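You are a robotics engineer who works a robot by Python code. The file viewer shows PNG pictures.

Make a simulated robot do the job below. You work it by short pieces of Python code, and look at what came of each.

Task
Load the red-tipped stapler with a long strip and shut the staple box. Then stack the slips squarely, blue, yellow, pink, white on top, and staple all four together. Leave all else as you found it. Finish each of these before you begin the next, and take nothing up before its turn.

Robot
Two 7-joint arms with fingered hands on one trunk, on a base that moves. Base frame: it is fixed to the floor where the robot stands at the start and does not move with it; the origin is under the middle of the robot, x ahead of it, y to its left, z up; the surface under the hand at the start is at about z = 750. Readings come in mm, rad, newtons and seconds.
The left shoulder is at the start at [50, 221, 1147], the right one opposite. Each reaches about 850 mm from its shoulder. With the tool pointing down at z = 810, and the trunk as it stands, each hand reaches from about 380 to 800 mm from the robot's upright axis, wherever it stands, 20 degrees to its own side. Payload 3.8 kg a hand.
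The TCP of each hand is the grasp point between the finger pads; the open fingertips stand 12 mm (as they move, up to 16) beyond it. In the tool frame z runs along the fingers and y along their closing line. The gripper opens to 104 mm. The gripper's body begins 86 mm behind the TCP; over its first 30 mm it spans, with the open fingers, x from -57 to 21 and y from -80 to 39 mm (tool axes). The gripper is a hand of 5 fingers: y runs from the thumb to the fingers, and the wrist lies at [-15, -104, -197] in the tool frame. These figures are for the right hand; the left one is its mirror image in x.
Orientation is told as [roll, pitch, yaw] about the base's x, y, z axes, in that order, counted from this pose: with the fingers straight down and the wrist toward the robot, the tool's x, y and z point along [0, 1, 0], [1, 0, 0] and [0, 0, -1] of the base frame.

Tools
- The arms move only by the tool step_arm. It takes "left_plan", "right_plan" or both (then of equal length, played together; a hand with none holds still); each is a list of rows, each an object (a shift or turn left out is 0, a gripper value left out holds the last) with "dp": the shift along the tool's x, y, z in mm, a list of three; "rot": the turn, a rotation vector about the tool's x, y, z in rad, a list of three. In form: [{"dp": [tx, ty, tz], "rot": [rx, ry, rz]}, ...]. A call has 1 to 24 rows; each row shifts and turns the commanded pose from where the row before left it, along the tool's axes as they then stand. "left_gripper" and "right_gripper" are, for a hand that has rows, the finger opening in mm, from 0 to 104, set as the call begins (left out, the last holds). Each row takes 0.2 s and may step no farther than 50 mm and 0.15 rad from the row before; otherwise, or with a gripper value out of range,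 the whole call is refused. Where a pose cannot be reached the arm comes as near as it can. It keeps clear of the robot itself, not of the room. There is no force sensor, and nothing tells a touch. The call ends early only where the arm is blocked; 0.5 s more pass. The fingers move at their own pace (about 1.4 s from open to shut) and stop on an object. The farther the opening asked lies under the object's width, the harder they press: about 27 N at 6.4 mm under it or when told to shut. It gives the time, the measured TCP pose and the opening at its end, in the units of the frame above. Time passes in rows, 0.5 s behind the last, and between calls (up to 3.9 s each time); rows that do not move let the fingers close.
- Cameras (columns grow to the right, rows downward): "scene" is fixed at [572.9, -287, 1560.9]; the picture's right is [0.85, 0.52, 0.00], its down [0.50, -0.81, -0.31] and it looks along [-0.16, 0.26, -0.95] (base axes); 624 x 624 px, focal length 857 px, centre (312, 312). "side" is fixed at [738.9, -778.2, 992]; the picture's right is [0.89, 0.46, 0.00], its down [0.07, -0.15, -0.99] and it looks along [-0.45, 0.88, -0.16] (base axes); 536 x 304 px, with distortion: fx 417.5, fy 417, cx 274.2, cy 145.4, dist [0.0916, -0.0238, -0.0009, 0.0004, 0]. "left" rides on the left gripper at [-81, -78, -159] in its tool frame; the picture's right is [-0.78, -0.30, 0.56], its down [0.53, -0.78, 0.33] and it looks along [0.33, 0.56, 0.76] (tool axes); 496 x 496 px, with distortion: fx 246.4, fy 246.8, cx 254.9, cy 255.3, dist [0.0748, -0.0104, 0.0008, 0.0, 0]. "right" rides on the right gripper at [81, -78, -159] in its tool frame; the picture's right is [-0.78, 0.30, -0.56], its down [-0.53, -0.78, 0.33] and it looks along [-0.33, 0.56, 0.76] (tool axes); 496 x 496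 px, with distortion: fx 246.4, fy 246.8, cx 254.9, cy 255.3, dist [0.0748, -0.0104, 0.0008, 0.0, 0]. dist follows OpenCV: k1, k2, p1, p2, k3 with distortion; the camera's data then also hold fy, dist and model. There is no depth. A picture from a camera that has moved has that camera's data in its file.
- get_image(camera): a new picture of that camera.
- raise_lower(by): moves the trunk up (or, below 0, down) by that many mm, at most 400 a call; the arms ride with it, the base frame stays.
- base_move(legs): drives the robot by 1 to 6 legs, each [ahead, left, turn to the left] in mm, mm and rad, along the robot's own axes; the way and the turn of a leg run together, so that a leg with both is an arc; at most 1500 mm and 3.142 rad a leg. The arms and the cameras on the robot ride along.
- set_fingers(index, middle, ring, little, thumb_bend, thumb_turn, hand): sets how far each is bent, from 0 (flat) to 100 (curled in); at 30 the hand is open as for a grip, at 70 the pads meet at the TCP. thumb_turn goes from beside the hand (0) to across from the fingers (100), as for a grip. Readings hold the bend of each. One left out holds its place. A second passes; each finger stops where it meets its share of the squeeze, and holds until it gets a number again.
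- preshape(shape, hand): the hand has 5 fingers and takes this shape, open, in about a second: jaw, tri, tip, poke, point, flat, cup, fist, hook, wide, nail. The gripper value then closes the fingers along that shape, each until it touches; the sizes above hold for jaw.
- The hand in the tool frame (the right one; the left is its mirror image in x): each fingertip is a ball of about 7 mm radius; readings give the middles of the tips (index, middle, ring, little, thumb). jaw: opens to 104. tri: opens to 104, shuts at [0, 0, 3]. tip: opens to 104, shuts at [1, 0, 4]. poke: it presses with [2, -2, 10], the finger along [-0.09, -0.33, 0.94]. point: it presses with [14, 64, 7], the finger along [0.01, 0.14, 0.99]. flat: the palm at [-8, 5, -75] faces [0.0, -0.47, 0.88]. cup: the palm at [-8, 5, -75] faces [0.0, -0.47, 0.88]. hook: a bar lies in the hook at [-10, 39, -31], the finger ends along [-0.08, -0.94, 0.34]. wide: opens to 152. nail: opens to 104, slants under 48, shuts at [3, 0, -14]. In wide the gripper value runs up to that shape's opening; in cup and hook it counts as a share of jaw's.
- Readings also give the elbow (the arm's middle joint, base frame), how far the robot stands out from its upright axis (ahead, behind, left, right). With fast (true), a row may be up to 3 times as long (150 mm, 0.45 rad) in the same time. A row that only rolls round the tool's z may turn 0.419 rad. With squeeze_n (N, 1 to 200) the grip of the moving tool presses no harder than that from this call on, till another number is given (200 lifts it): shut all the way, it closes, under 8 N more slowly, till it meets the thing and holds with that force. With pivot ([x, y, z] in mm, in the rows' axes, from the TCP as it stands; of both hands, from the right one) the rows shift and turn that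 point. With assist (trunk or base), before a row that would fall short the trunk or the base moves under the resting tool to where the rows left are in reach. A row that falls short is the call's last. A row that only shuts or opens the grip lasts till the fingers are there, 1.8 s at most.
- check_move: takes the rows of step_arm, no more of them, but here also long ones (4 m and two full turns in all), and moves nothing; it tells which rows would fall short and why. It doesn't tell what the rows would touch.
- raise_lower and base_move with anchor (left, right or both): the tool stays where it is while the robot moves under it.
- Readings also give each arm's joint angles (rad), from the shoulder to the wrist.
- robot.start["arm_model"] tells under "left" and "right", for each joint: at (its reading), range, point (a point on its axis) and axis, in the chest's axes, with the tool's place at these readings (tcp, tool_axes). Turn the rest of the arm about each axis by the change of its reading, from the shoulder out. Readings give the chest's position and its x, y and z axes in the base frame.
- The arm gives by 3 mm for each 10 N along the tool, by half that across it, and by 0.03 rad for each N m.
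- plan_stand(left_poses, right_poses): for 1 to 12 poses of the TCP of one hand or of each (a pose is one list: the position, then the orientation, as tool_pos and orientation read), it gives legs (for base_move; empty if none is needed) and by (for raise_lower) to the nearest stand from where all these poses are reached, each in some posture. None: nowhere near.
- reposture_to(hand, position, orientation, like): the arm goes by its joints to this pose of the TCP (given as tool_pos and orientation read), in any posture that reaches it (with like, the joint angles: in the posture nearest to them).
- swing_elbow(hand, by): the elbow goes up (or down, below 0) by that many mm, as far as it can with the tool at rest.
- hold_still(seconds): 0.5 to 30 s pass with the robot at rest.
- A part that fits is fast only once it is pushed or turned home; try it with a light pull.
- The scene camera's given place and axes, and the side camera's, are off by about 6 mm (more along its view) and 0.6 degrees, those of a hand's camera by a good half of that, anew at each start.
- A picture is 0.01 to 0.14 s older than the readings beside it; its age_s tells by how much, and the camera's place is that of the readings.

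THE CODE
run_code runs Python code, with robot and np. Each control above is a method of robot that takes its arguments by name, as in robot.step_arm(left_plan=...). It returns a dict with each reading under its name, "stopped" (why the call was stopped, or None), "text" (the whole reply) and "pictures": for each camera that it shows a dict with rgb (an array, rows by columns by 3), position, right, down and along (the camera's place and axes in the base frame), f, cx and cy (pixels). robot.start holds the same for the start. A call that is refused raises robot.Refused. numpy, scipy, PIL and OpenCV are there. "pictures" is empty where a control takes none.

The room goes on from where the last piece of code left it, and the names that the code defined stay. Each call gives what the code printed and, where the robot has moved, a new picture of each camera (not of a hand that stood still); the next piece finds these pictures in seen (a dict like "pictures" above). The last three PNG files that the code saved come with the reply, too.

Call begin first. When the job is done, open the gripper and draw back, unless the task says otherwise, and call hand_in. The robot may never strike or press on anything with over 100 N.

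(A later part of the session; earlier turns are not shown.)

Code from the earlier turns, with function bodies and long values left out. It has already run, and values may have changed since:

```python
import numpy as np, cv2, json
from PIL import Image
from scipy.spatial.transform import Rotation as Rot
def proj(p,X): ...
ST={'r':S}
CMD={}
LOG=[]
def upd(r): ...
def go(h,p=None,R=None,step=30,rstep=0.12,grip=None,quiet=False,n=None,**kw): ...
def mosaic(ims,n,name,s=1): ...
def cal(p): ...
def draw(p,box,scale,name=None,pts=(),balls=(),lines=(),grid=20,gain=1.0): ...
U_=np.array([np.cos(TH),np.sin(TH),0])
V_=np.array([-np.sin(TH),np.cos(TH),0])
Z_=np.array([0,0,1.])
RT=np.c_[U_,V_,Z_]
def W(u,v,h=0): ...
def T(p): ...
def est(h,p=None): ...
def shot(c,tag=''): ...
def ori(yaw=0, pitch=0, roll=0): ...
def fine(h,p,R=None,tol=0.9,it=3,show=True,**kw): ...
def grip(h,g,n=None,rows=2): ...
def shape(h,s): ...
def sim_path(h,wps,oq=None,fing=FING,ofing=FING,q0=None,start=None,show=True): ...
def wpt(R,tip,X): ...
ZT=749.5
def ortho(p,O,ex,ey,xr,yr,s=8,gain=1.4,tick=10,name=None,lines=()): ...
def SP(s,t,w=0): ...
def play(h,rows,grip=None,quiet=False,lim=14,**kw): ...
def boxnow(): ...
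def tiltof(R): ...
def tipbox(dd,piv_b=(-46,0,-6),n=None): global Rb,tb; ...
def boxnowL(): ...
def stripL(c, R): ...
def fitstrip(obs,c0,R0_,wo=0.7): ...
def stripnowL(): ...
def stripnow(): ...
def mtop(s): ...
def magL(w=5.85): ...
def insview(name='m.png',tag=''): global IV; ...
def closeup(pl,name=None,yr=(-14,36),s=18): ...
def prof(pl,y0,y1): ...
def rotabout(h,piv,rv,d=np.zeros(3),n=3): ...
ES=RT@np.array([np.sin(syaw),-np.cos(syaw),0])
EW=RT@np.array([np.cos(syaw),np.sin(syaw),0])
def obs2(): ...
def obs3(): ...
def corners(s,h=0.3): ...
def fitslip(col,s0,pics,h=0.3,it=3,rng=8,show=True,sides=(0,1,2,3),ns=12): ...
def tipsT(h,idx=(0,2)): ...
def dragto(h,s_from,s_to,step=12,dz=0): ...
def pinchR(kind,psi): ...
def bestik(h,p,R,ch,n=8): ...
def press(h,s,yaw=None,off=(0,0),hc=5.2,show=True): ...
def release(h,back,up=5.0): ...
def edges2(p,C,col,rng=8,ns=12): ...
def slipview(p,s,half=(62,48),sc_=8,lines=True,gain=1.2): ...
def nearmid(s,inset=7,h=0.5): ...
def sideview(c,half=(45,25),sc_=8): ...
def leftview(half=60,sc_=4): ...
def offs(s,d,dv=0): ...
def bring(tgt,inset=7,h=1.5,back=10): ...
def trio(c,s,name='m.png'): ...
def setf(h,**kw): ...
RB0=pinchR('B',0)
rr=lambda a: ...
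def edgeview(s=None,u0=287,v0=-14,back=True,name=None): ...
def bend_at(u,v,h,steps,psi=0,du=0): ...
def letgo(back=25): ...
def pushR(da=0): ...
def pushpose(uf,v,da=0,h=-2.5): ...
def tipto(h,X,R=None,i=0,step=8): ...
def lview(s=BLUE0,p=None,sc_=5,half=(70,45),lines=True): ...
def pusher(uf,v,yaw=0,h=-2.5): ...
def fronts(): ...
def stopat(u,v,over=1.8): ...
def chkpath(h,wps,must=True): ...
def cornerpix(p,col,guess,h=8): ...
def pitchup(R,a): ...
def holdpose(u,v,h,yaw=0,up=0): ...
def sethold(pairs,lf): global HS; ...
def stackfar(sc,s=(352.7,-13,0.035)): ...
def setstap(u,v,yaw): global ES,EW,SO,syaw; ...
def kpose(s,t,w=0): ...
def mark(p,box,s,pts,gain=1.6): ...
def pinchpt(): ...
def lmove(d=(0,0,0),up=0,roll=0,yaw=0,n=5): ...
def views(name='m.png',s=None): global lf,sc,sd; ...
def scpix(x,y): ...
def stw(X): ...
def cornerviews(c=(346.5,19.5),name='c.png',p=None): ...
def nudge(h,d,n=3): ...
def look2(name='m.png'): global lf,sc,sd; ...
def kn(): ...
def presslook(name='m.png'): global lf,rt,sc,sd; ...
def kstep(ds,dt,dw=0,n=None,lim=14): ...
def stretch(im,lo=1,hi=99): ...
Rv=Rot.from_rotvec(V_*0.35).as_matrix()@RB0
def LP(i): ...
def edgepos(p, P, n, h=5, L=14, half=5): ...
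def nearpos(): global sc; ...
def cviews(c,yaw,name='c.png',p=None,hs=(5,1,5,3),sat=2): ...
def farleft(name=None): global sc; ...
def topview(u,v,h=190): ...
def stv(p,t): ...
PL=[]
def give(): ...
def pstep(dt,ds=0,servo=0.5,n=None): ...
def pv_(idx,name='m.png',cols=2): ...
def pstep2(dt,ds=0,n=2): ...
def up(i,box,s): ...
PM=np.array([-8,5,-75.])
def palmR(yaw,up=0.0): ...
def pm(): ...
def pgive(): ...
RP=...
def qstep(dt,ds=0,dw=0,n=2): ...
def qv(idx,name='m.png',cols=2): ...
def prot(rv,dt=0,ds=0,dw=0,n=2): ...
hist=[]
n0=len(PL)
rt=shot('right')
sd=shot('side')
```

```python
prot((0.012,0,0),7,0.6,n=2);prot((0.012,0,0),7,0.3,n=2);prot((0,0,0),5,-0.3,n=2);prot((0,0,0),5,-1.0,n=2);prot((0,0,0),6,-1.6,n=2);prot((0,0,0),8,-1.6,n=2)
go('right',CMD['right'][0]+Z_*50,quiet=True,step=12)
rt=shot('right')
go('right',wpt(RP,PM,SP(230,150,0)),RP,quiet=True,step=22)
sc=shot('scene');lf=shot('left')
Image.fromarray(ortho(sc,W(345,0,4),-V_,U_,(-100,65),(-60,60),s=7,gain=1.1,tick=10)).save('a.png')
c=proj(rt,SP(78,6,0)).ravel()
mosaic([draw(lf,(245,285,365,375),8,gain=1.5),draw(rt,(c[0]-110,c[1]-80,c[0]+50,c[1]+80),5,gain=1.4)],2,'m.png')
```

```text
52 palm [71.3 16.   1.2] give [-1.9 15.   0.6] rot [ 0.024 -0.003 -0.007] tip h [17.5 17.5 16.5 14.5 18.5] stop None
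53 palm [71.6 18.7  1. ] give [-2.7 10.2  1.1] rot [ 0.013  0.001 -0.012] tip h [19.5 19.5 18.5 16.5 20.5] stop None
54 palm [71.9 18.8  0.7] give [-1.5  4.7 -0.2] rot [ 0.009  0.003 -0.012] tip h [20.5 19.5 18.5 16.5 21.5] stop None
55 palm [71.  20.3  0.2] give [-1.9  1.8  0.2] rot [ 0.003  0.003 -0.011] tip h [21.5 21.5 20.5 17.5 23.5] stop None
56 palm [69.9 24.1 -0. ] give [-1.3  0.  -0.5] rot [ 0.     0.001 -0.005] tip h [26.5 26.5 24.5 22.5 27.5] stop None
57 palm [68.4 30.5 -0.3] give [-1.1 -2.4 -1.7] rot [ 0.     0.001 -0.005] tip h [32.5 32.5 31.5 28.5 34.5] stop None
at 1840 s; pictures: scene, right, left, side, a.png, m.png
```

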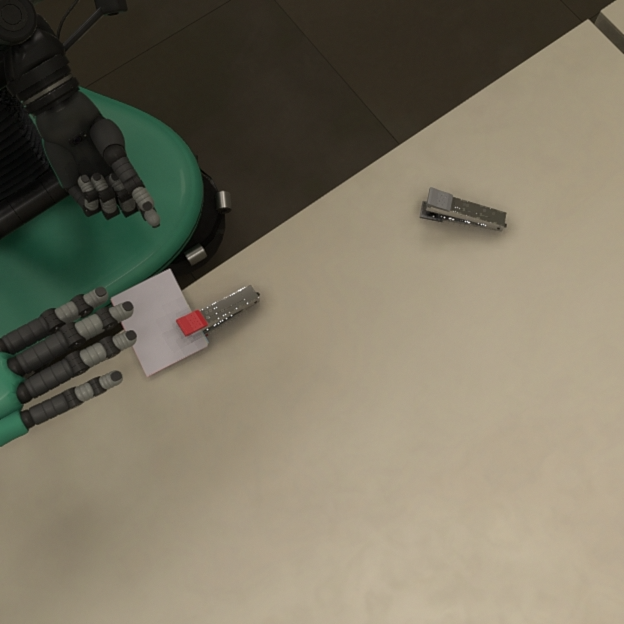

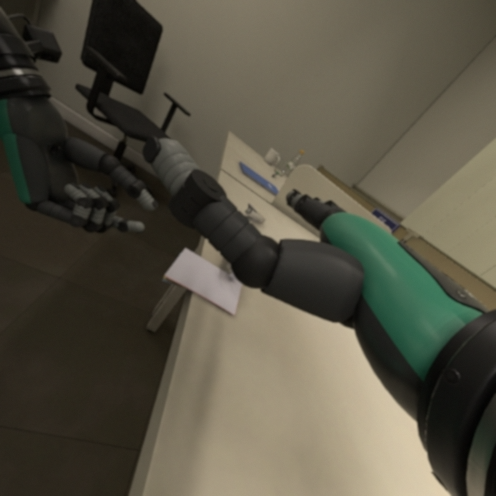

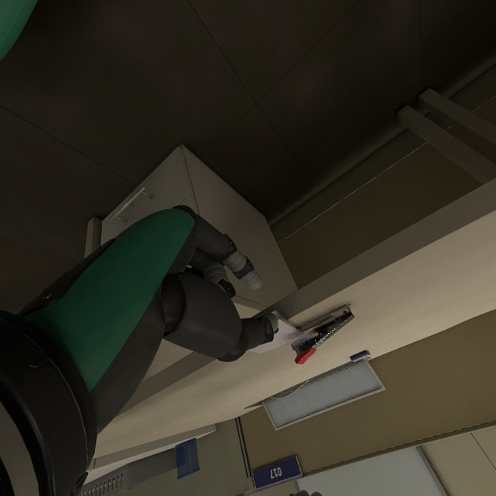

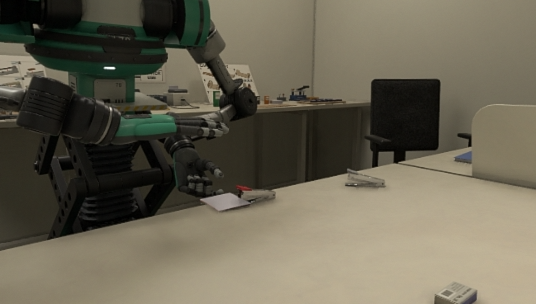

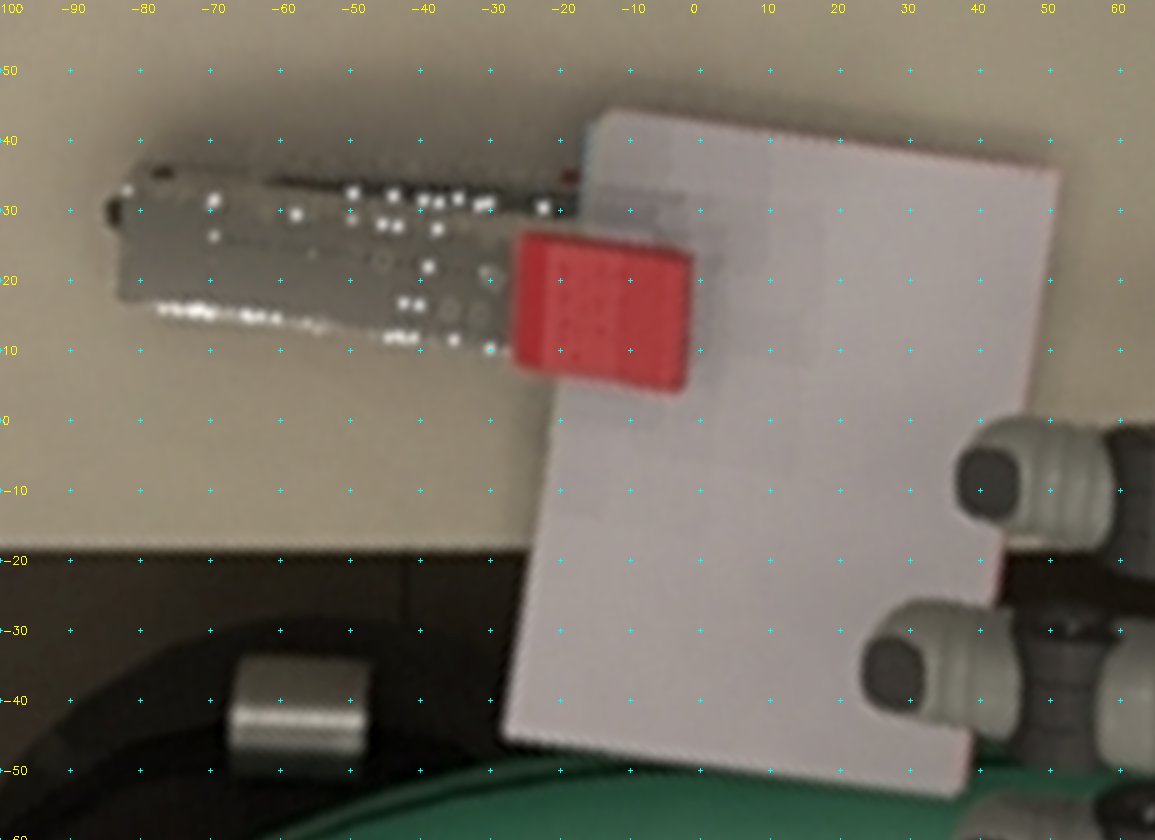

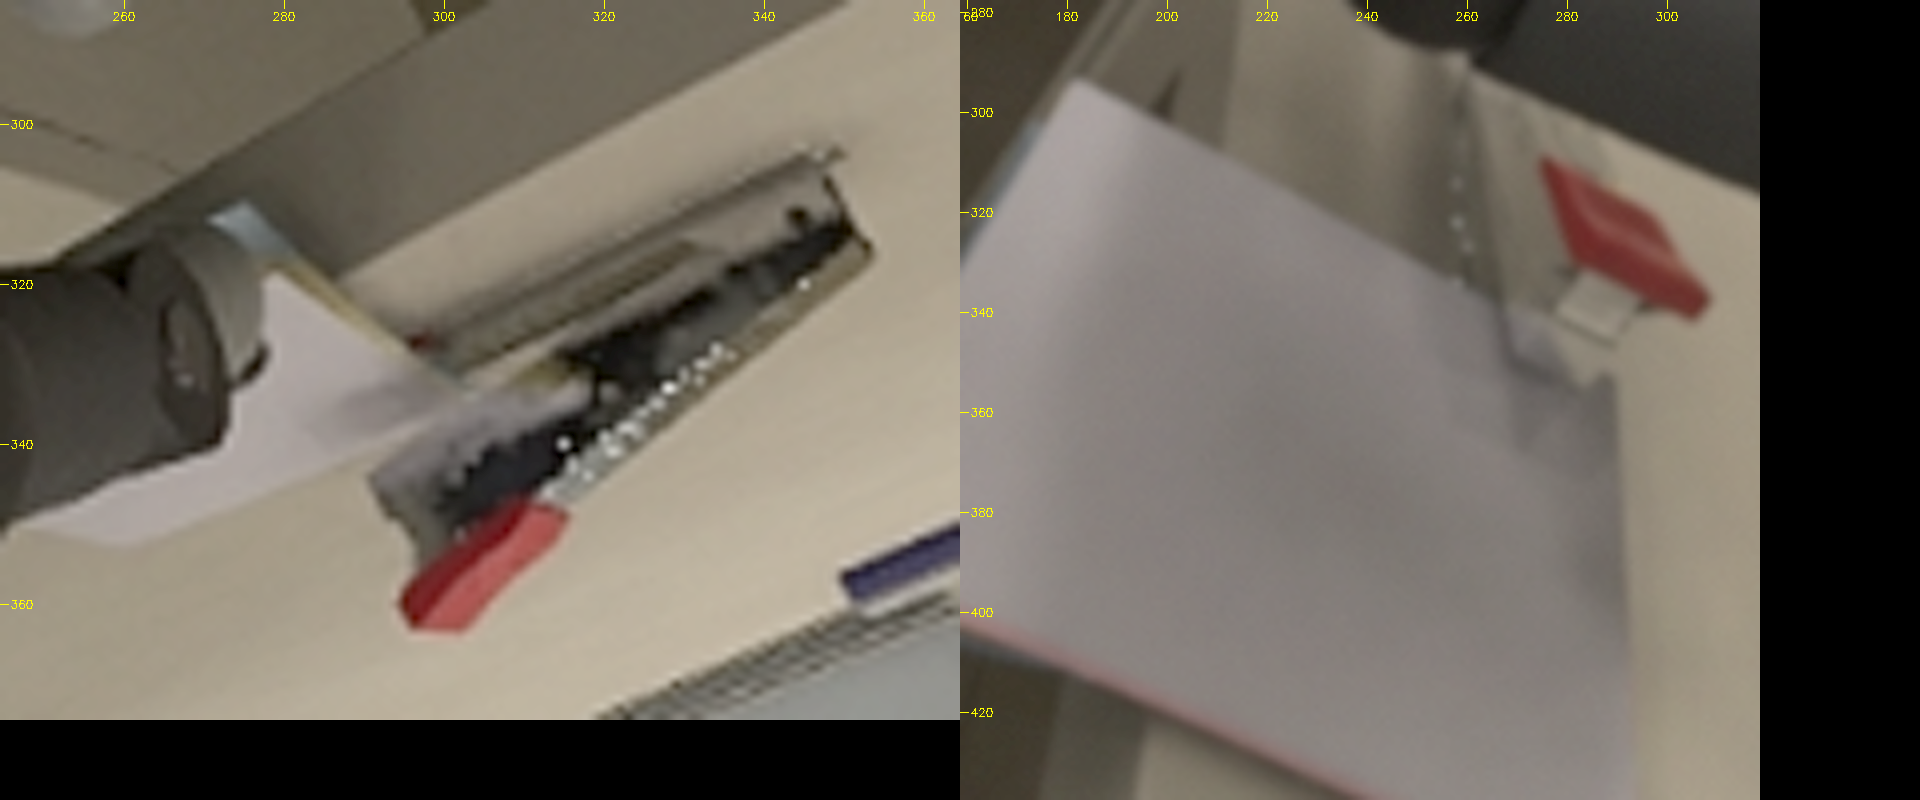

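```python
go('left',W(235,135,25),quiet=True,step=20)
go('right',wpt(RP,PM,SP(250,220,-20)),RP,quiet=True,step=22);go('right',W(335,-170,150),ori(np.pi/2),quiet=True,step=22)
def mkpusher():
    shape('right','tip');grip('right',60,30,rows=8)
    for k in range(2): tp=setf('right',index=60,thumb_bend=60)
    print(tp[[0,4]]);assert abs(tp[0][1]-21)<5 and abs(tp[4][1]+21)<5
mkpusher()
# near edge runs from (299,28) to (291,-37)
P0,Rp=pusher(281,-3,-0.11,-6);P1,_=pusher(311,-14,-0.11,-3)
wps=[(P0+Z_*120-V_*60,Rp),(P0+Z_*45,Rp),(P0,Rp),(P1,Rp)]
q,res=sim_path('right',wps);chkpath('right',wps);assert res[:,3].min()>25
go('right',*wps[0],quiet=True,step=25);go('right',*wps[1],quiet=True,step=20)
fine('right',P0,Rp,step=10);print(fronts())
go('right',CMD['right'][0]+RT@np.array([8,-1,0.]),quiet=True,n=4);print(fronts())
go('right',CMD['right'][0]+RT@np.array([22,-10,3.]),quiet=True,n=16);print(fronts())
go('right',CMD['right'][0]-U_*22,quiet=True,n=8)
go('right',CMD['right'][0]+Z_*70,quiet=True,step=20)
go('right',W(290,-230,140),quiet=True,step=25)
sc=shot('scene')
Image.fromarray(ortho(sc,W(360,-10,4),-V_,U_,(-70,60),(-55,60),s=9,gain=1.1,tick=10)).save('a.png')
```

```text
right gap 61.1 tips [[0.4, 37.4, 3.9], [-9.4, -3.7, -46.9], [-25.4, -7.1, -56.1], [-36.7, -8.0, -62.5], [0.6, -38.0, 2.9]] bend [47.0, 93.0, 95.0, 96.0, 46.0, 100.0]
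[[  6.   19.6   4.4]
 [  2.5 -20.7   3.3]]
  leg: ikerr 0.0 0.000 margin 0.56 clear 179 h 106 [ 1.22  0.77 -1.27  1.95  1.37 -1.02 -0.23]
  leg: ikerr 0.0 0.000 margin 0.61 clear 100 h 31 [ 1.09  0.55 -1.32  1.78  1.17 -0.95 -0.2 ]
  leg: ikerr 0.0 0.000 margin 0.78 clear 87 h -14 [ 1.    0.52 -1.31  1.69  1.12 -0.89 -0.27]
  leg: ikerr 0.0 0.000 margin 0.87 clear 99 h -13 [ 1.    0.5  -1.25  1.59  1.19 -0.92 -0.39]
7 every row is in reach
right at [277.387  -1.308  -2.334] err [-0.931  0.46  -0.184] 0.005 k 3 gap 26.6 q [ 1.21  0.55 -1.56  1.7   1.21 -0.75 -0.17]
[[282.6, 19.2, -6.8], [278.0, -20.8, -5.6]]
[[290.2, 16.9, -7.4], [285.6, -23.1, -6.2]]
[[311.9, 6.5, -4.6], [307.3, -33.4, -3.4]]
at 1867 s; pictures: scene, right, left, side, a.png
```

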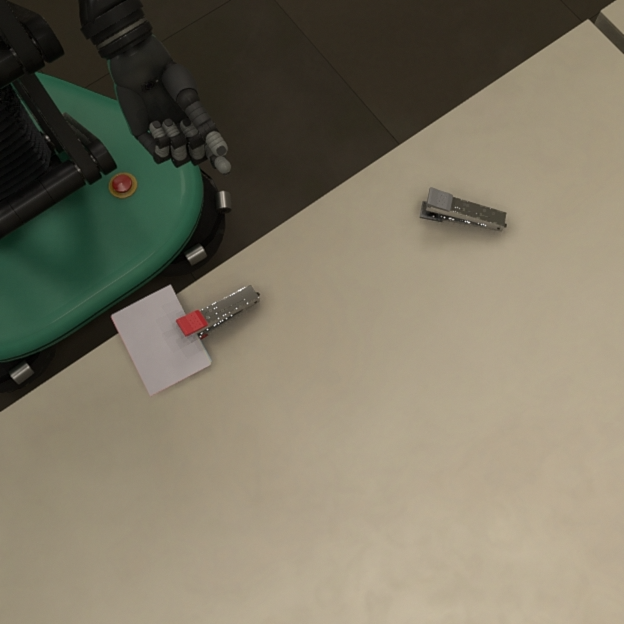

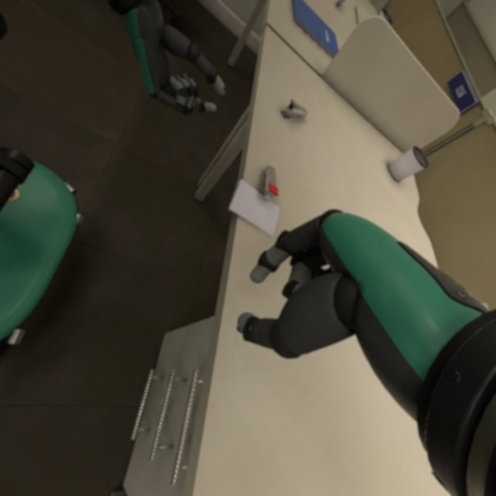

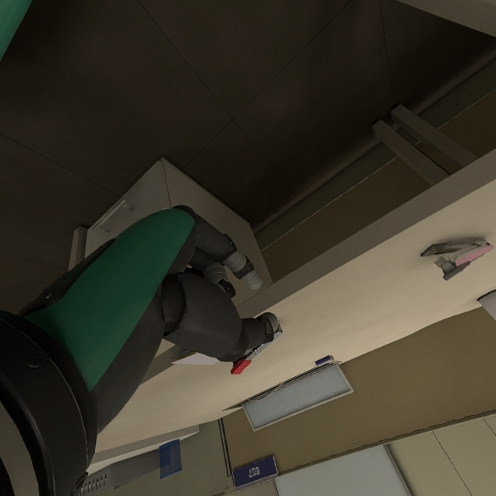

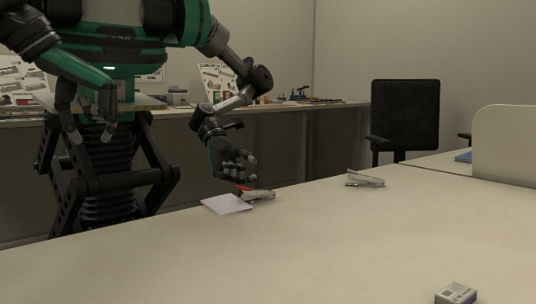

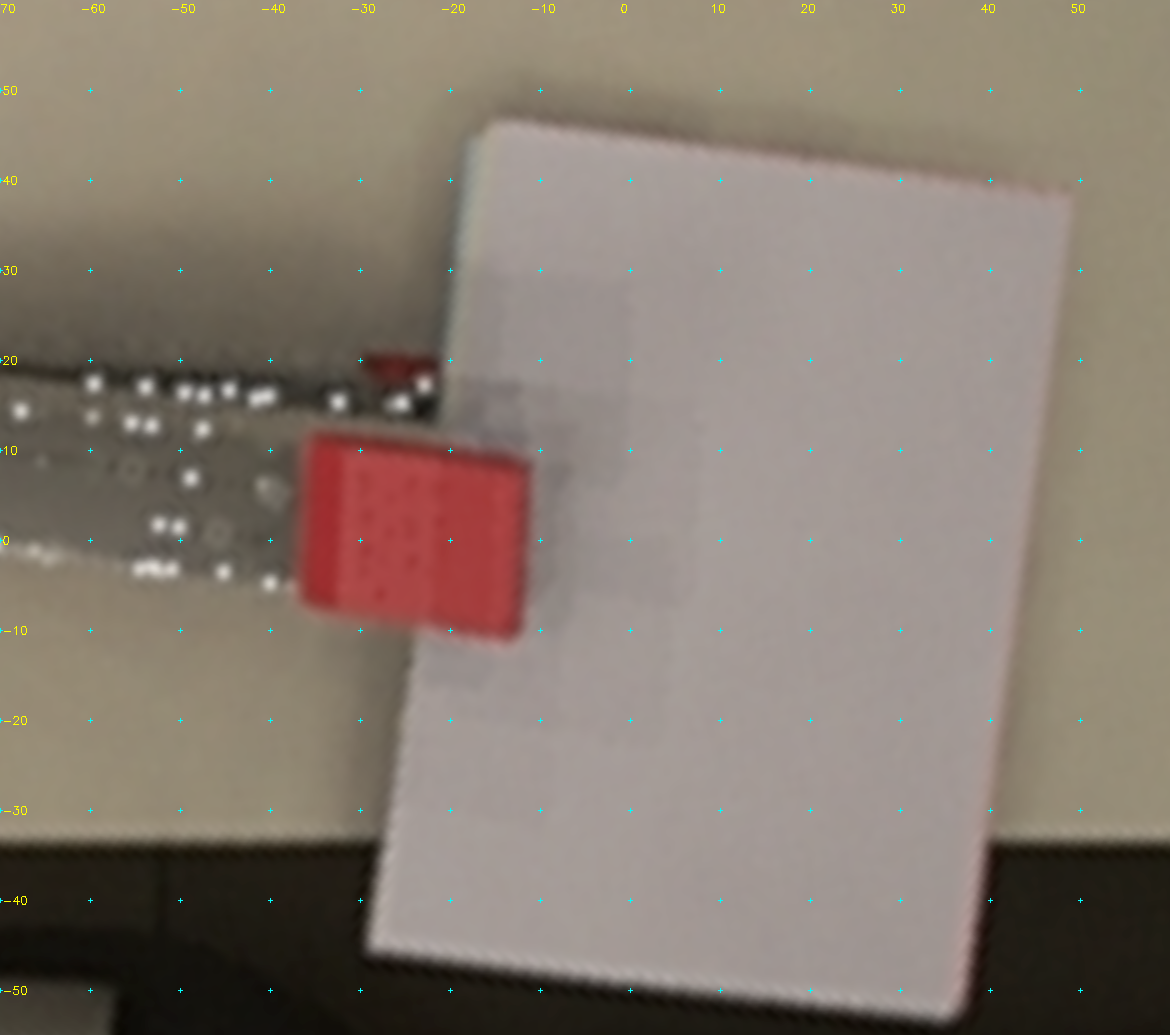

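```python
go('right',W(290,-290,140),quiet=True,step=25)
wps=[(W(300,100,100),RB0),(W(450,-25,105),RB0),(topview(380,0,205),Rv),(topview(385,-5,180),Rv)]
q,res=sim_path('left',wps);chkpath('left',wps);assert res[:,3].min()>25
for p_,R_ in wps: go('left',p_,R_,quiet=True,step=25)
l1=shot('left')
a=ortho(l1,W(387,-5,5),-V_,U_,(-25,25),(-20,25),s=18,gain=1.2,tick=5)
mosaic([a,stretch(ortho(l1,W(387,-5,5),-V_,U_,(-9,20),(-6,14),s=30,gain=1.0,tick=500)[20:,40:],0.1,99.9)],2,'m.png')
```

```text
leg: ikerr 0.0 0.000 margin 0.18 clear 303 h -7 [ 0.4   0.87 -1.    2.33 -0.2  -1.3  -1.89]
  leg: ikerr 0.0 0.000 margin 0.26 clear 159 h 50 [ 0.9   0.34 -1.19  1.67 -0.03 -1.28 -1.93]
  leg: ikerr 0.0 0.000 margin 0.44 clear 117 h 44 [ 1.17  0.04 -1.22  1.11  0.46 -1.27 -2.11]
  leg: ikerr 0.0 0.000 margin 0.41 clear 107 h 19 [ 1.19  0.   -1.31  1.    0.51 -1.18 -2.08]
9 every row is in reach
at 1873 s; pictures: scene, right, left, side, m.png
```

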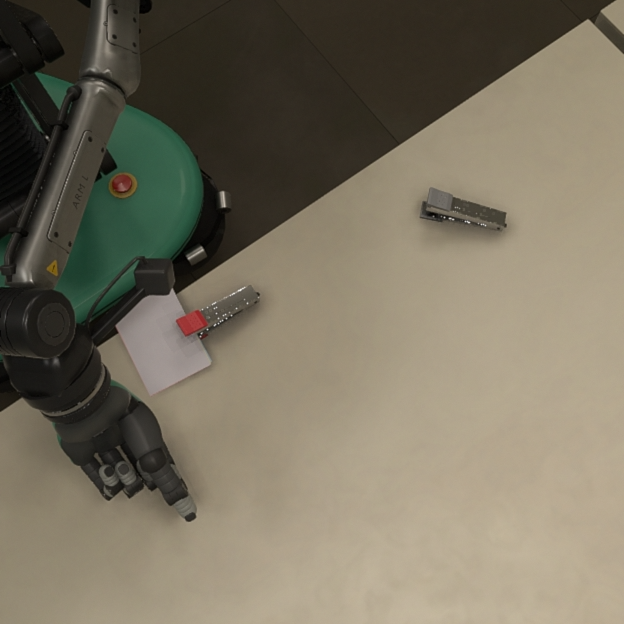

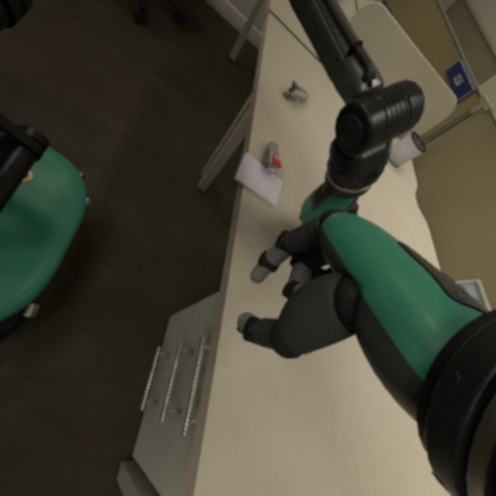

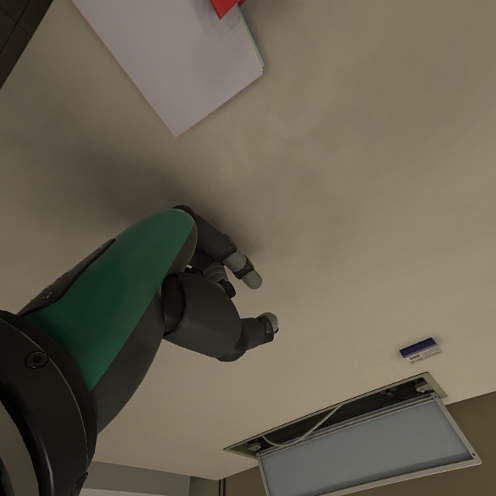

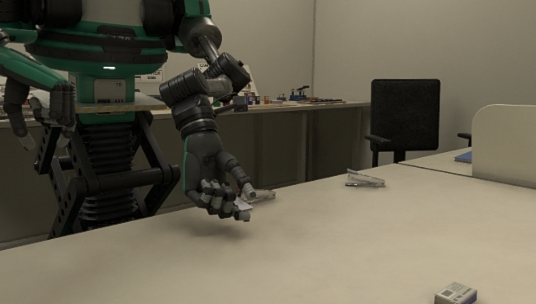

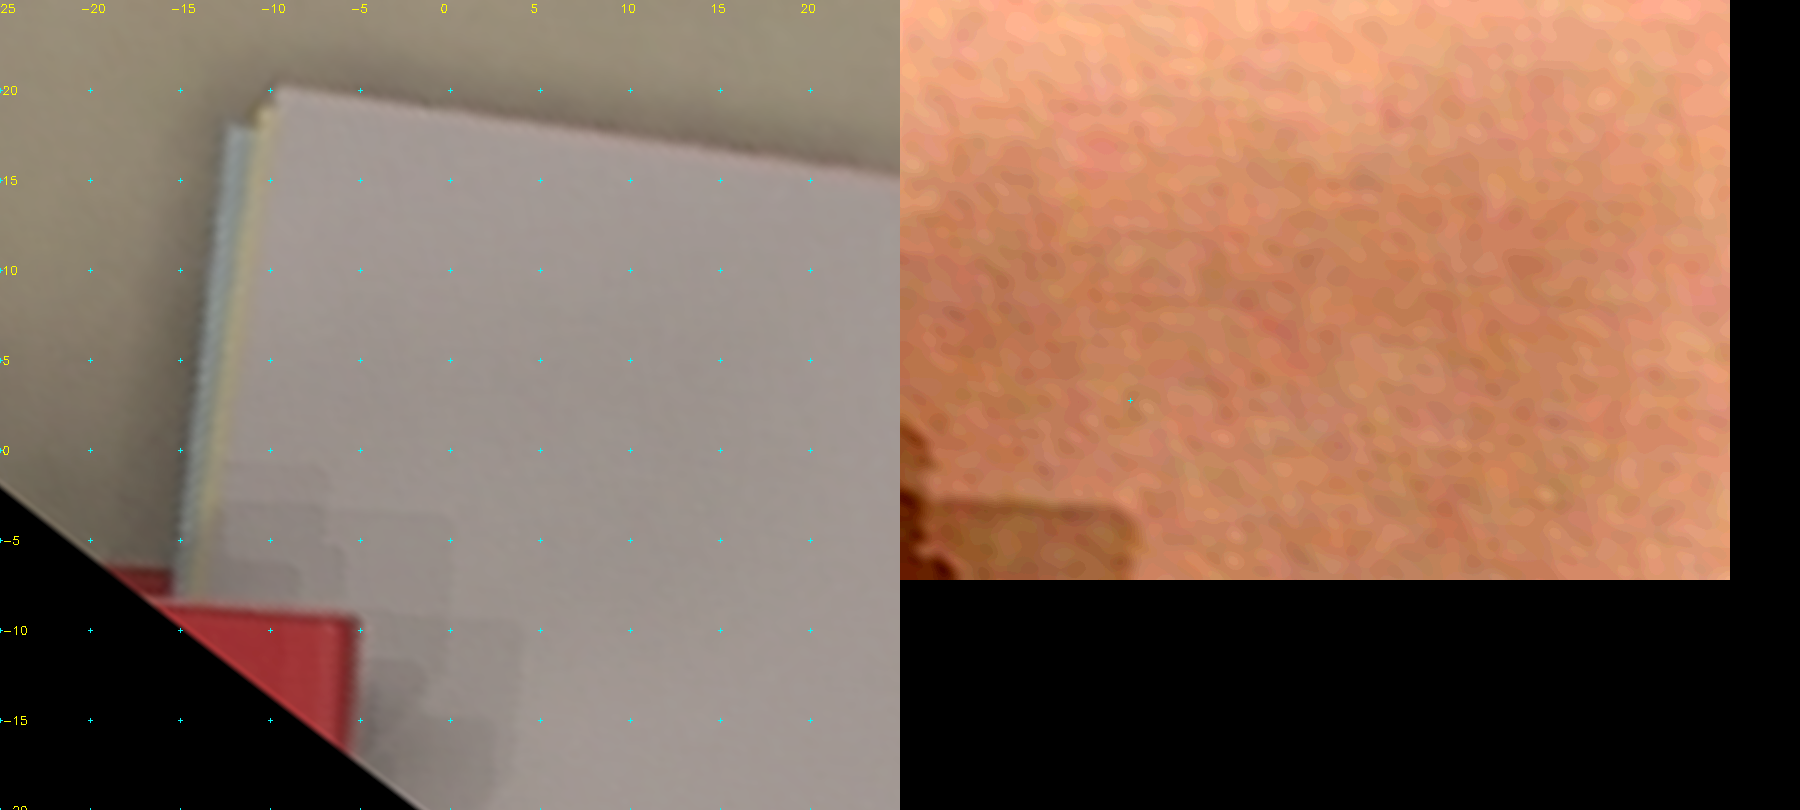

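```python
print([(p['id'],p['cam'][:2]) for p in LOG[720:766]])
ims=[]
for i in (725,728,731,732,735,736,739,740,742,745,748,757):
    im=draw(LOG[i],(240,230,440,350),2.35,gain=1.5,grid=0).copy();cv2.putText(im,str(i),(5,18),0,0.6,(255,255,0),2);ims.append(im)
mosaic(ims,4,'m.png')
ims=[]
for i in (340,345,350,355,360,365,370,375,380,385,390,399):
    im=draw(LOG[i],(280,425,470,585),2.45,gain=1.5,grid=0).copy();cv2.putText(im,str(i),(5,18),0,0.6,(255,255,0),2);ims.append(im)
mosaic(ims,4,'a.png')
```

```text
[(720, 'le'), (721, 'le'), (722, 'ri'), (723, 'si'), (724, 'sc'), (725, 'le'), (726, 'ri'), (727, 'si'), (728, 'le'), (729, 'ri'), (730, 'si'), (731, 'le'), (732, 'le'), (733, 'ri'), (734, 'si'), (735, 'le'), (736, 'le'), (737, 'ri'), (738, 'si'), (739, 'le'), (740, 'le'), (741, 'ri'), (742, 'le'), (743, 'ri'), (744, 'si'), (745, 'le'), (746, 'le'), (747, 'ri'), (748, 'le'), (749, 'ri'), (750, 'si'), (751, 'le'), (752, 'le'), (753, 'ri'), (754, 'le'), (755, 'ri'), (756, 'si'), (757, 'le'), (758, 'si'), (759, 'sc'), (760, 'le'), (761, 'ri'), (762, 'si'), (763, 'sc'), (764, 'si'), (765, 'sc')]
at 1873 s; pictures: m.png, a.png
```

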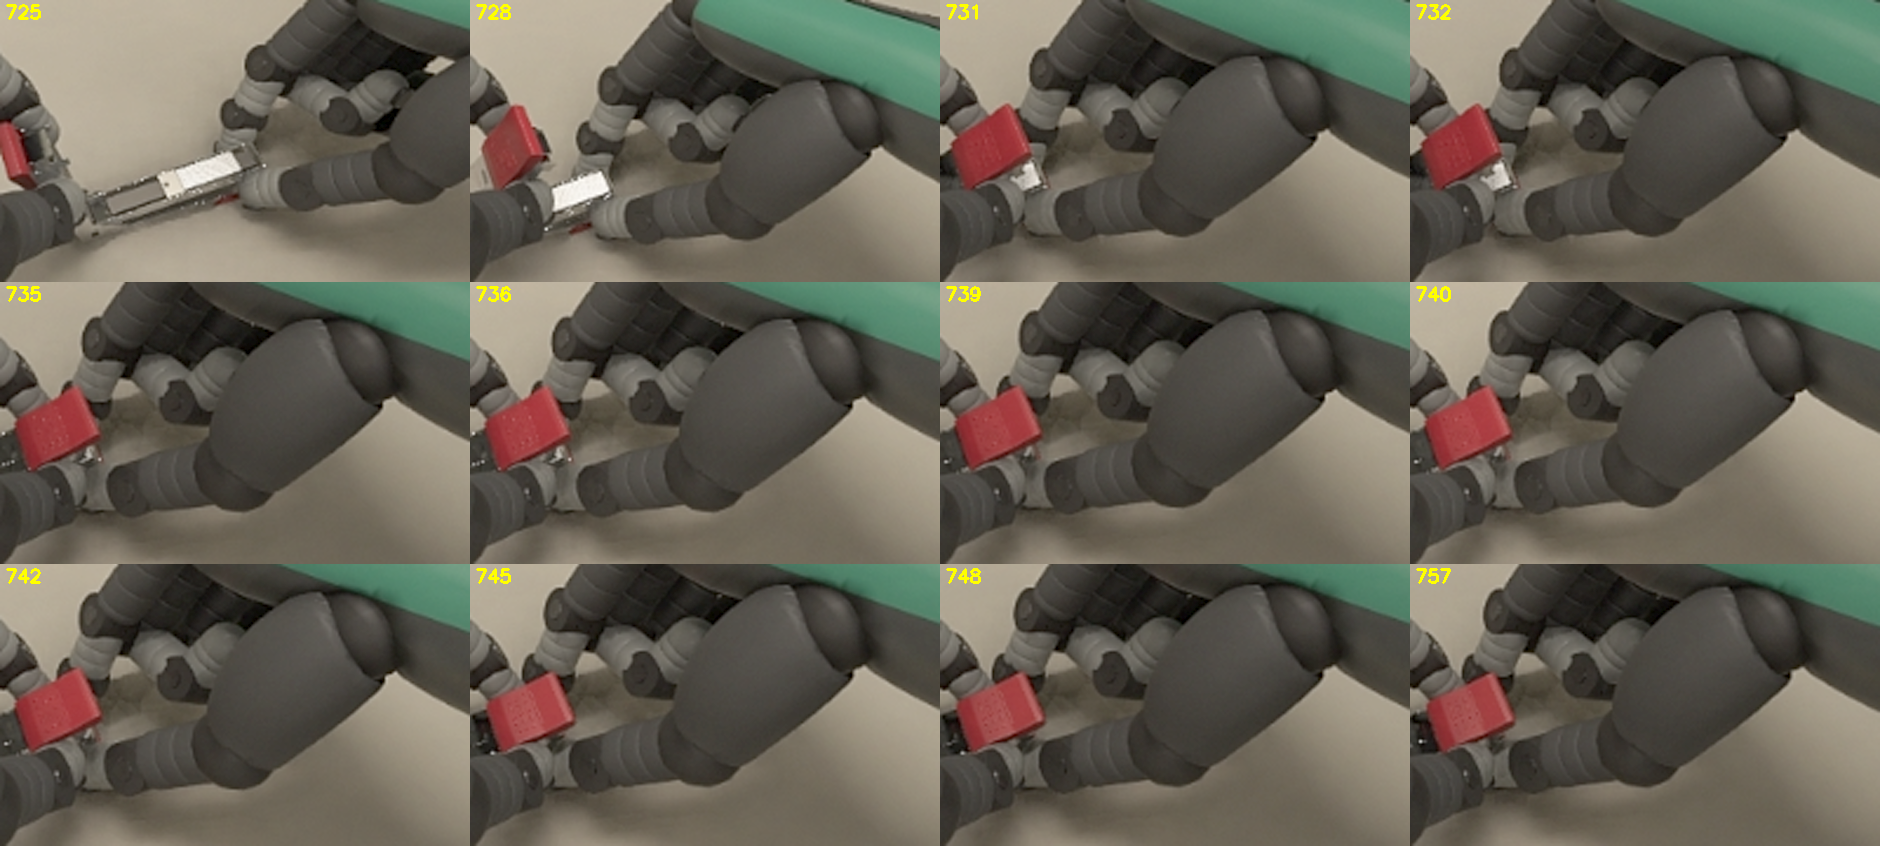

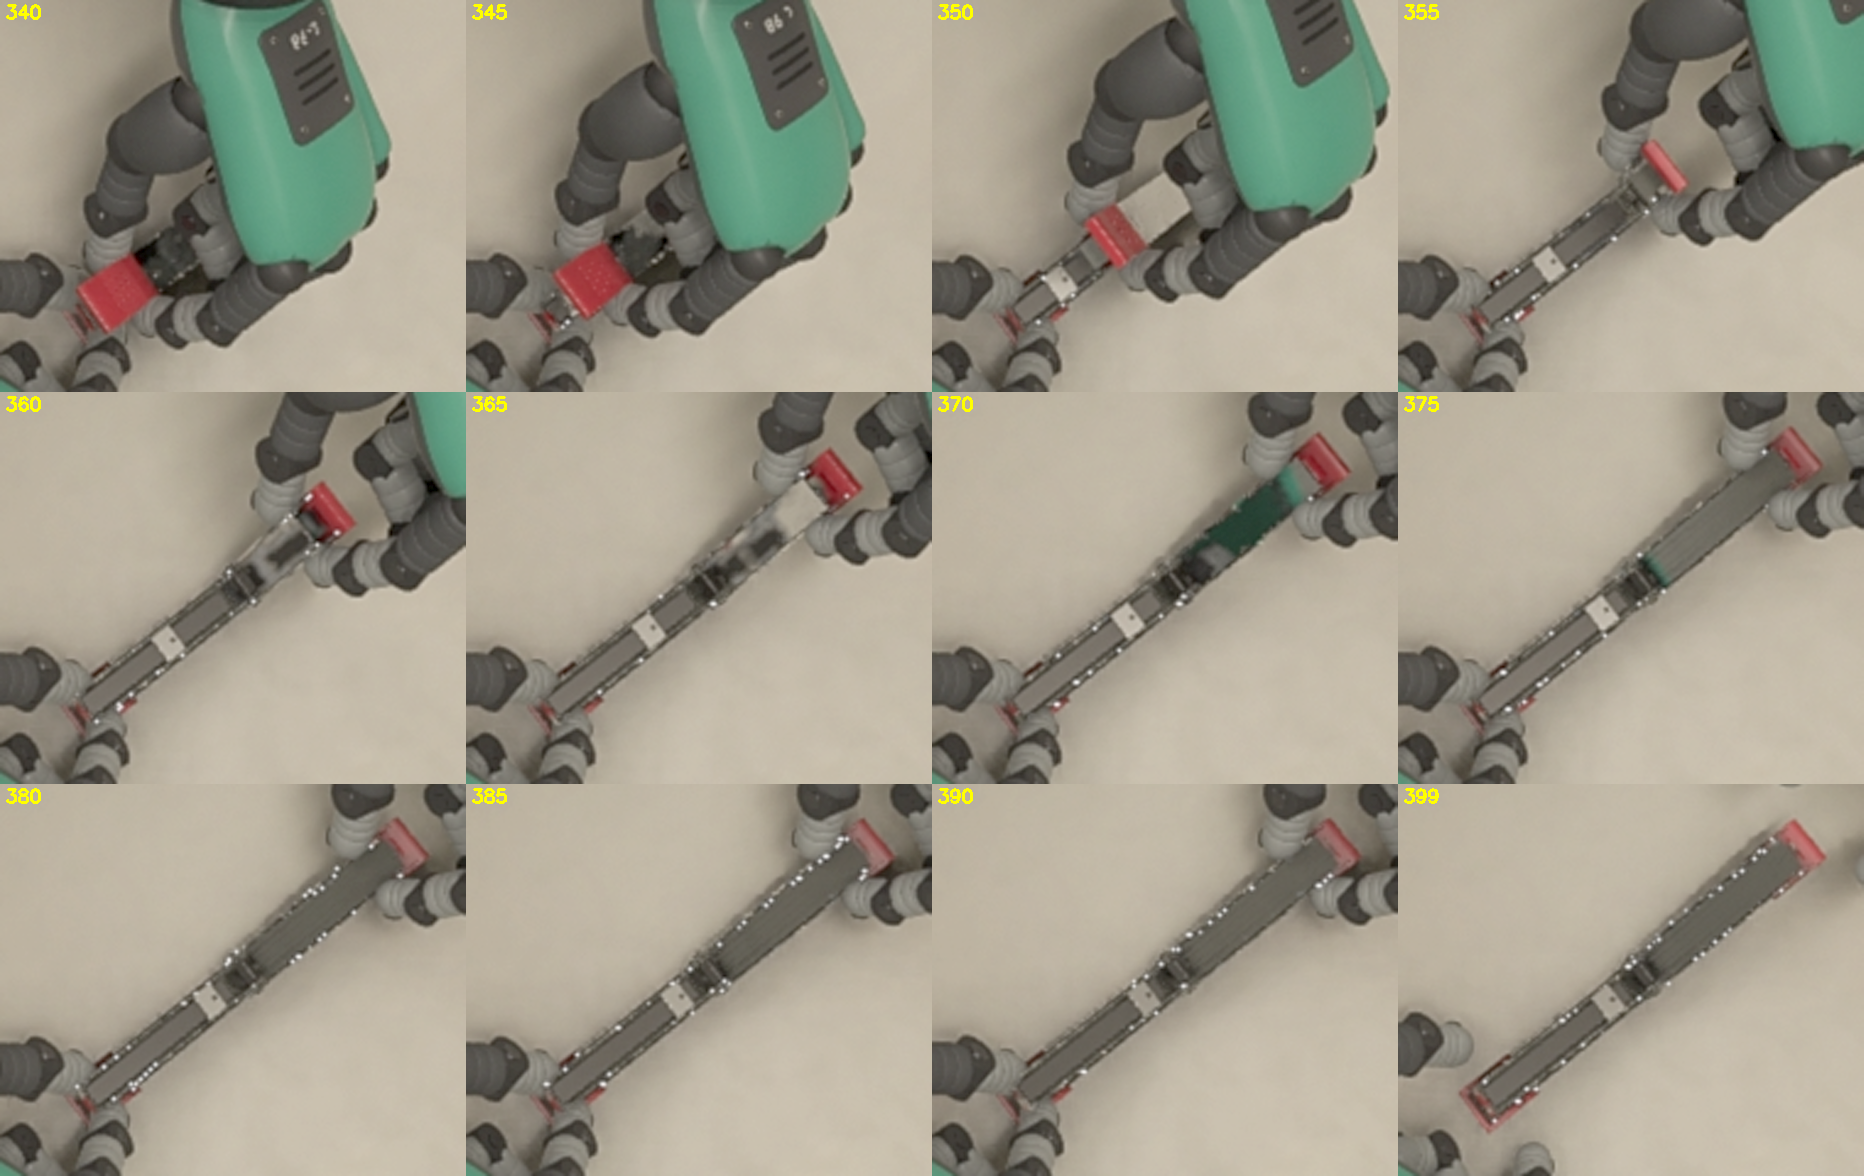

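```python
Sd=[p for p in LOG if p['cam']=='side'][-8:];print([p['id'] for p in Sd], PL[51]['id'],PL[47]['id'])
sdp=cal([p for p in LOG[PL[51]['id']:] if p['cam']=='side'][0]);rtp=[p for p in LOG[PL[51]['id']:] if p['cam']=='right'][0]
t,R=est('right',rtp);Wc=t+R@np.array([-15,-104,-197.]);print('wrist',T(Wc),'PM',T(t+R@PM),'heel',T(t+R@np.array([-15,-57,-105.])))
wv=T(Wc);hv=T(t+R@np.array([-35,-57,-105.]))
pts=[W(wv[0],wv[1],h) for h in(0,10,20,30,wv[2])]+[W(hv[0],hv[1],h) for h in(0,10)]
Image.fromarray(draw(sdp,(130,140,310,230),10,gain=1.7,pts=pts)).save('a.png')
lp=LP(PL[51]['id']) if False else PL[51]
Image.fromarray(ortho(lp,SP(0,0,0),ES,Z_,(60,290),(-25,110),s=8,gain=1.9,tick=10)).save('b.png')
```

```text
[1593, 1620, 1623, 1632, 1649, 1660, 1680, 1693] 1690 1676
wrist [ 374.075 -146.872   65.553] PM [370.59    8.905  15.201] heel [374.135 -60.011   9.625]
at 1873 s; pictures: a.png, b.png
```

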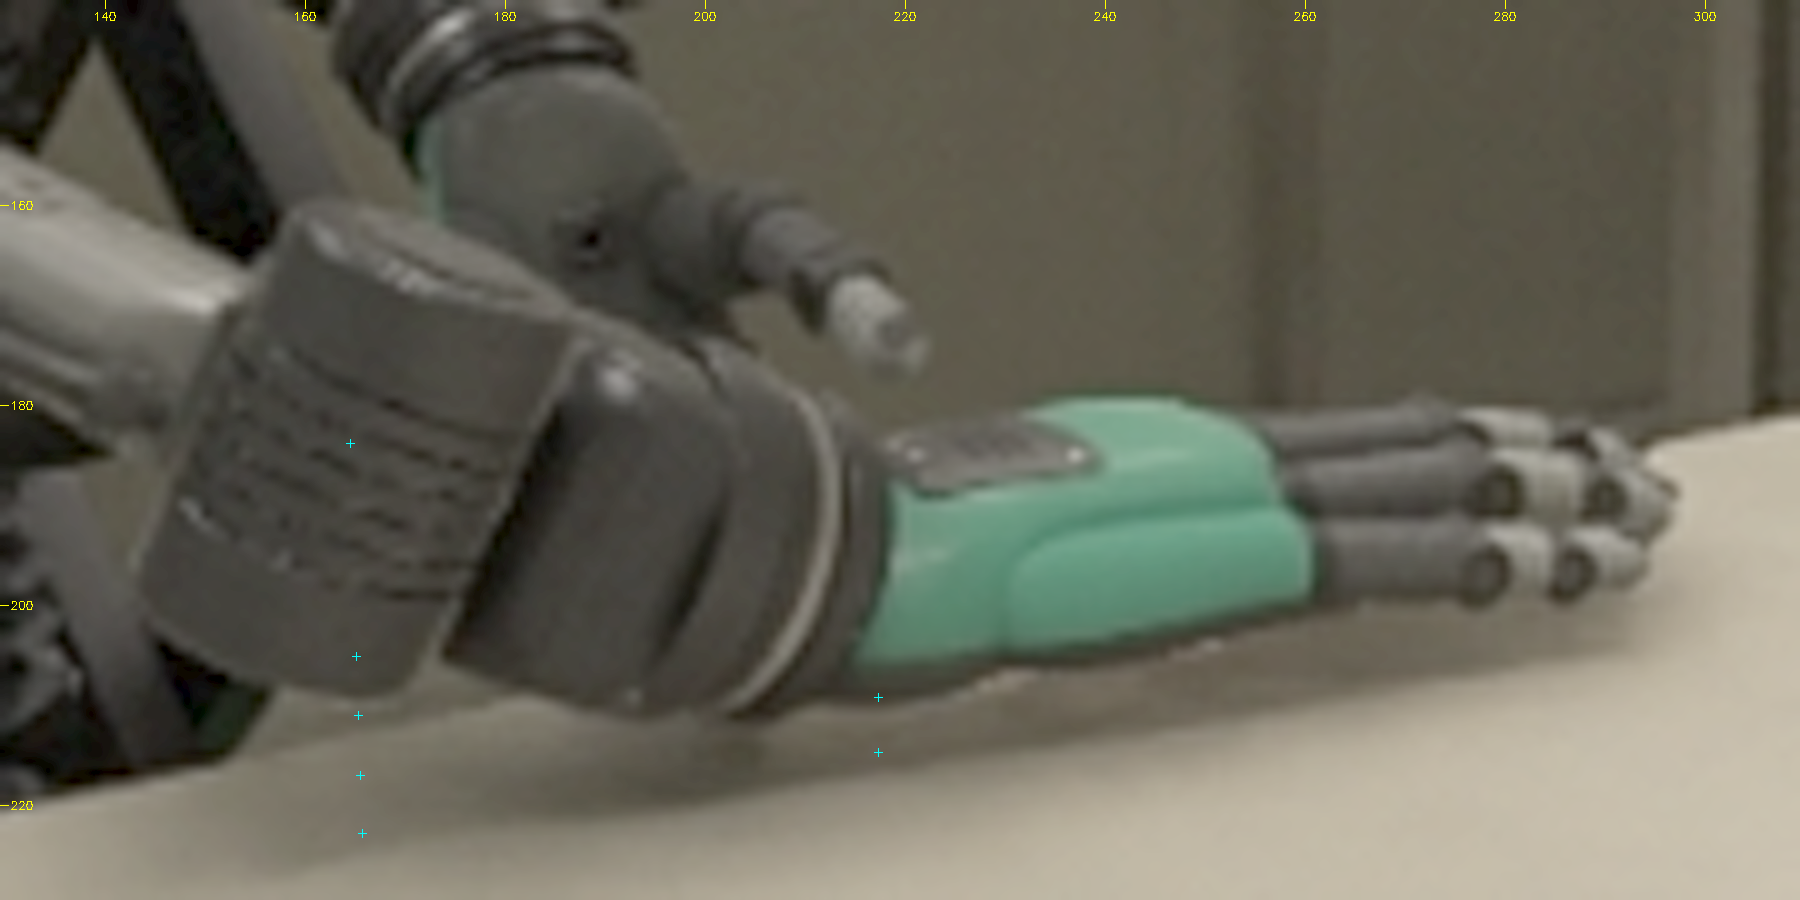

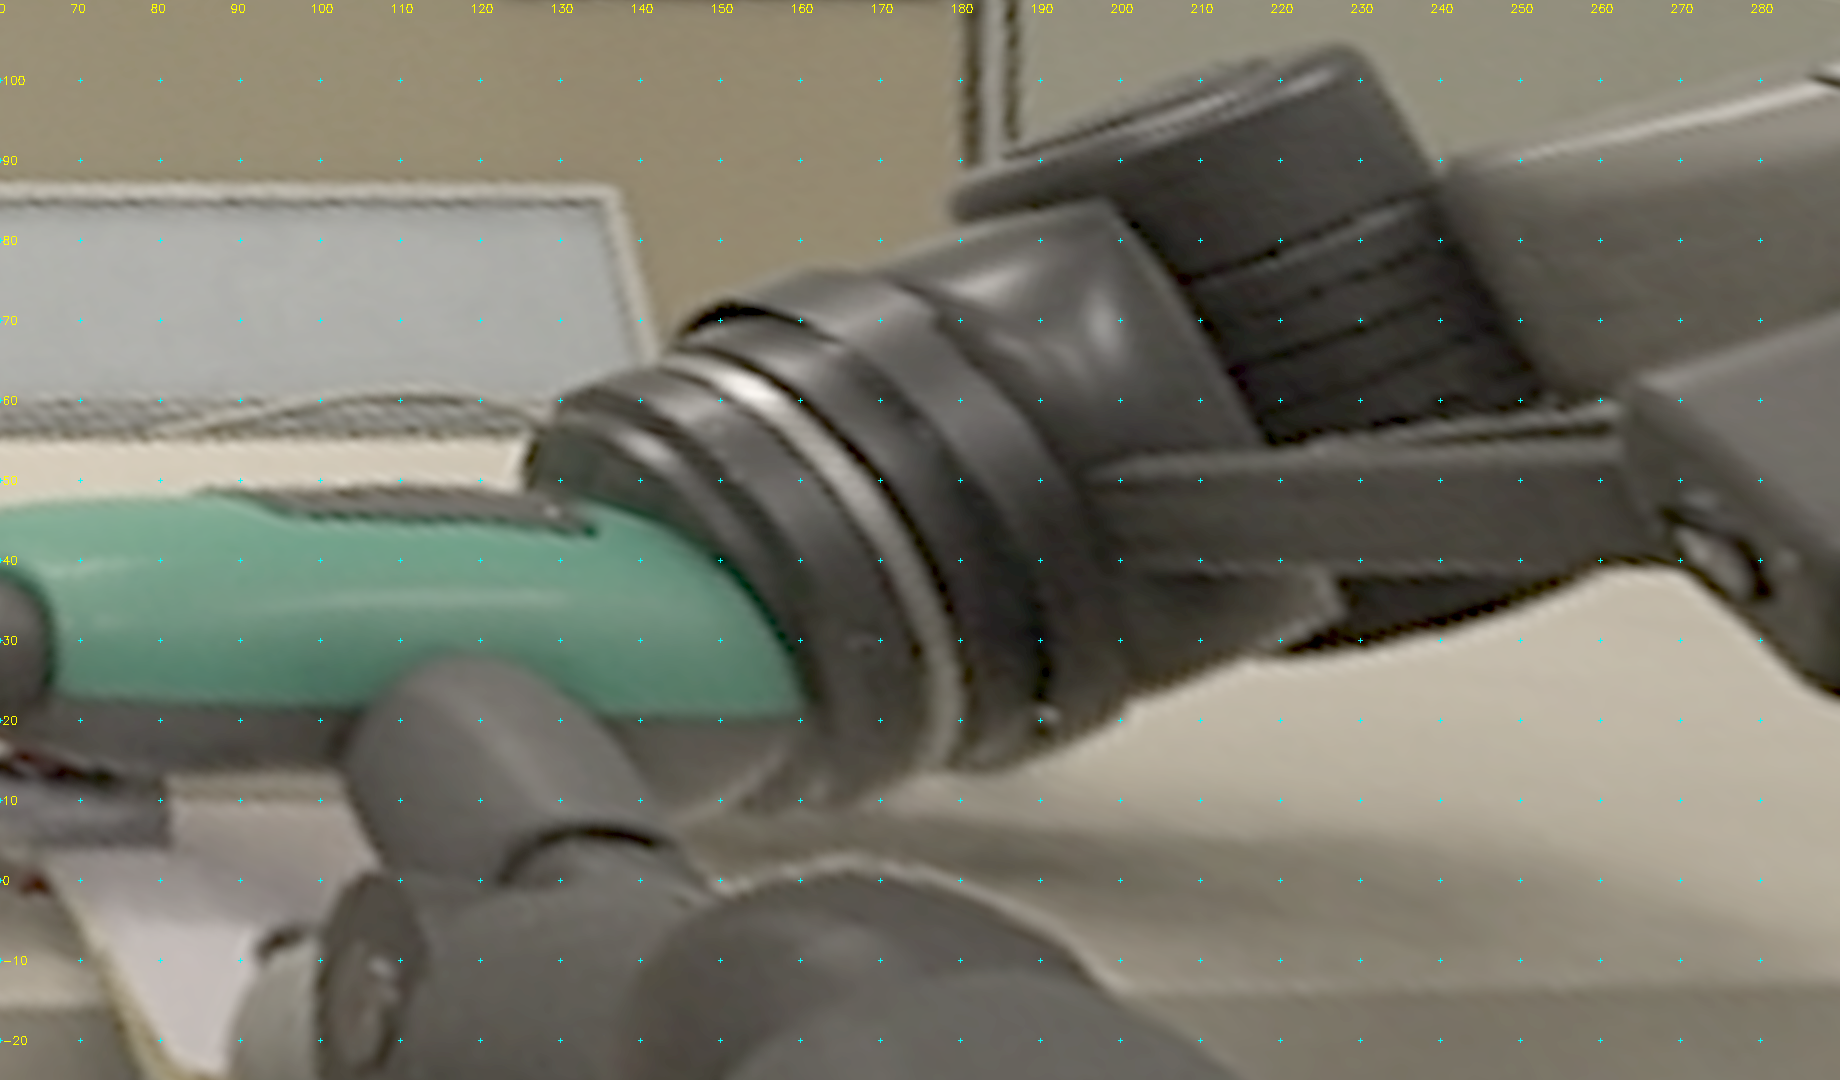

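```python
wps=[(topview(380,10,215),Rv),(W(450,-10,110),RB0),(W(300,100,100),RB0),(W(255,70,50),RB0),(W(262,9,14),RB0)]
chkpath('left',wps)
for p_,R_ in wps: go('left',p_,R_,quiet=True,step=25)
shape('right','poke');upd(robot.hold_still(seconds=1.5));tp=np.array(ST['r']['right_fingertips']);print(tp[[0,4]])
Rn=ori(np.pi/2-0.12)
wps=[(wpt(Rn,tp[0],W(400,-150,120)),Rn),(wpt(Rn,tp[0],W(418,-9,70)),Rn),(wpt(Rn,tp[0],W(412,-8.3,8)),Rn)]
q,res=sim_path('right',wps);chkpath('right',wps);assert res[:,3].min()>25
for p_,R_ in wps[:2]: go('right',p_,R_,quiet=True,step=25)
t_,p=tipto('right',W(416,-9,25));t_,p=tipto('right',W(412,-8.3,11));print(t_)
t_=nudge('right',(0,0,7.0-t_[2]),n=4)
lf=shot('left');rt=shot('right');sd=shot('side')
a=ortho(lf,W(313,7,0),RT@np.array([-0.125,-0.992,0]),Z_,(-22,25),(-14,18),s=16,gain=1.6,tick=5)
mosaic([a,draw(rt,(190,250,290,350),6,gain=1.4)],2,'m.png');print(tipsT('left',(0,4))[0])
```

```text
11 every row is in reach
[[  1.1  -0.2   2.5]
 [  6.1  -2.  -41. ]]
  leg: ikerr 0.0 0.000 margin 0.67 clear 208 h 110 [ 1.26  0.66 -1.11  1.38  1.68 -1.23 -0.88]
  leg: ikerr 0.0 0.000 margin 0.64 clear 143 h 60 [ 1.23  0.24 -1.11  1.06  1.46 -1.14 -0.83]
  leg: ikerr 0.0 0.000 margin 0.59 clear 126 h -2 [ 1.13  0.19 -1.1   0.96  1.42 -1.07 -0.93]
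8 every row is in reach
[410.9  -7.8  11. ]
right tip [410.2  -7.2   9.3] [ 1.1 -0.2  2.5]
[[266.1   9.7  -4.2]
 [264.9   8.6  33.5]]
at 1895 s; pictures: scene, right, left, side, m.png
```

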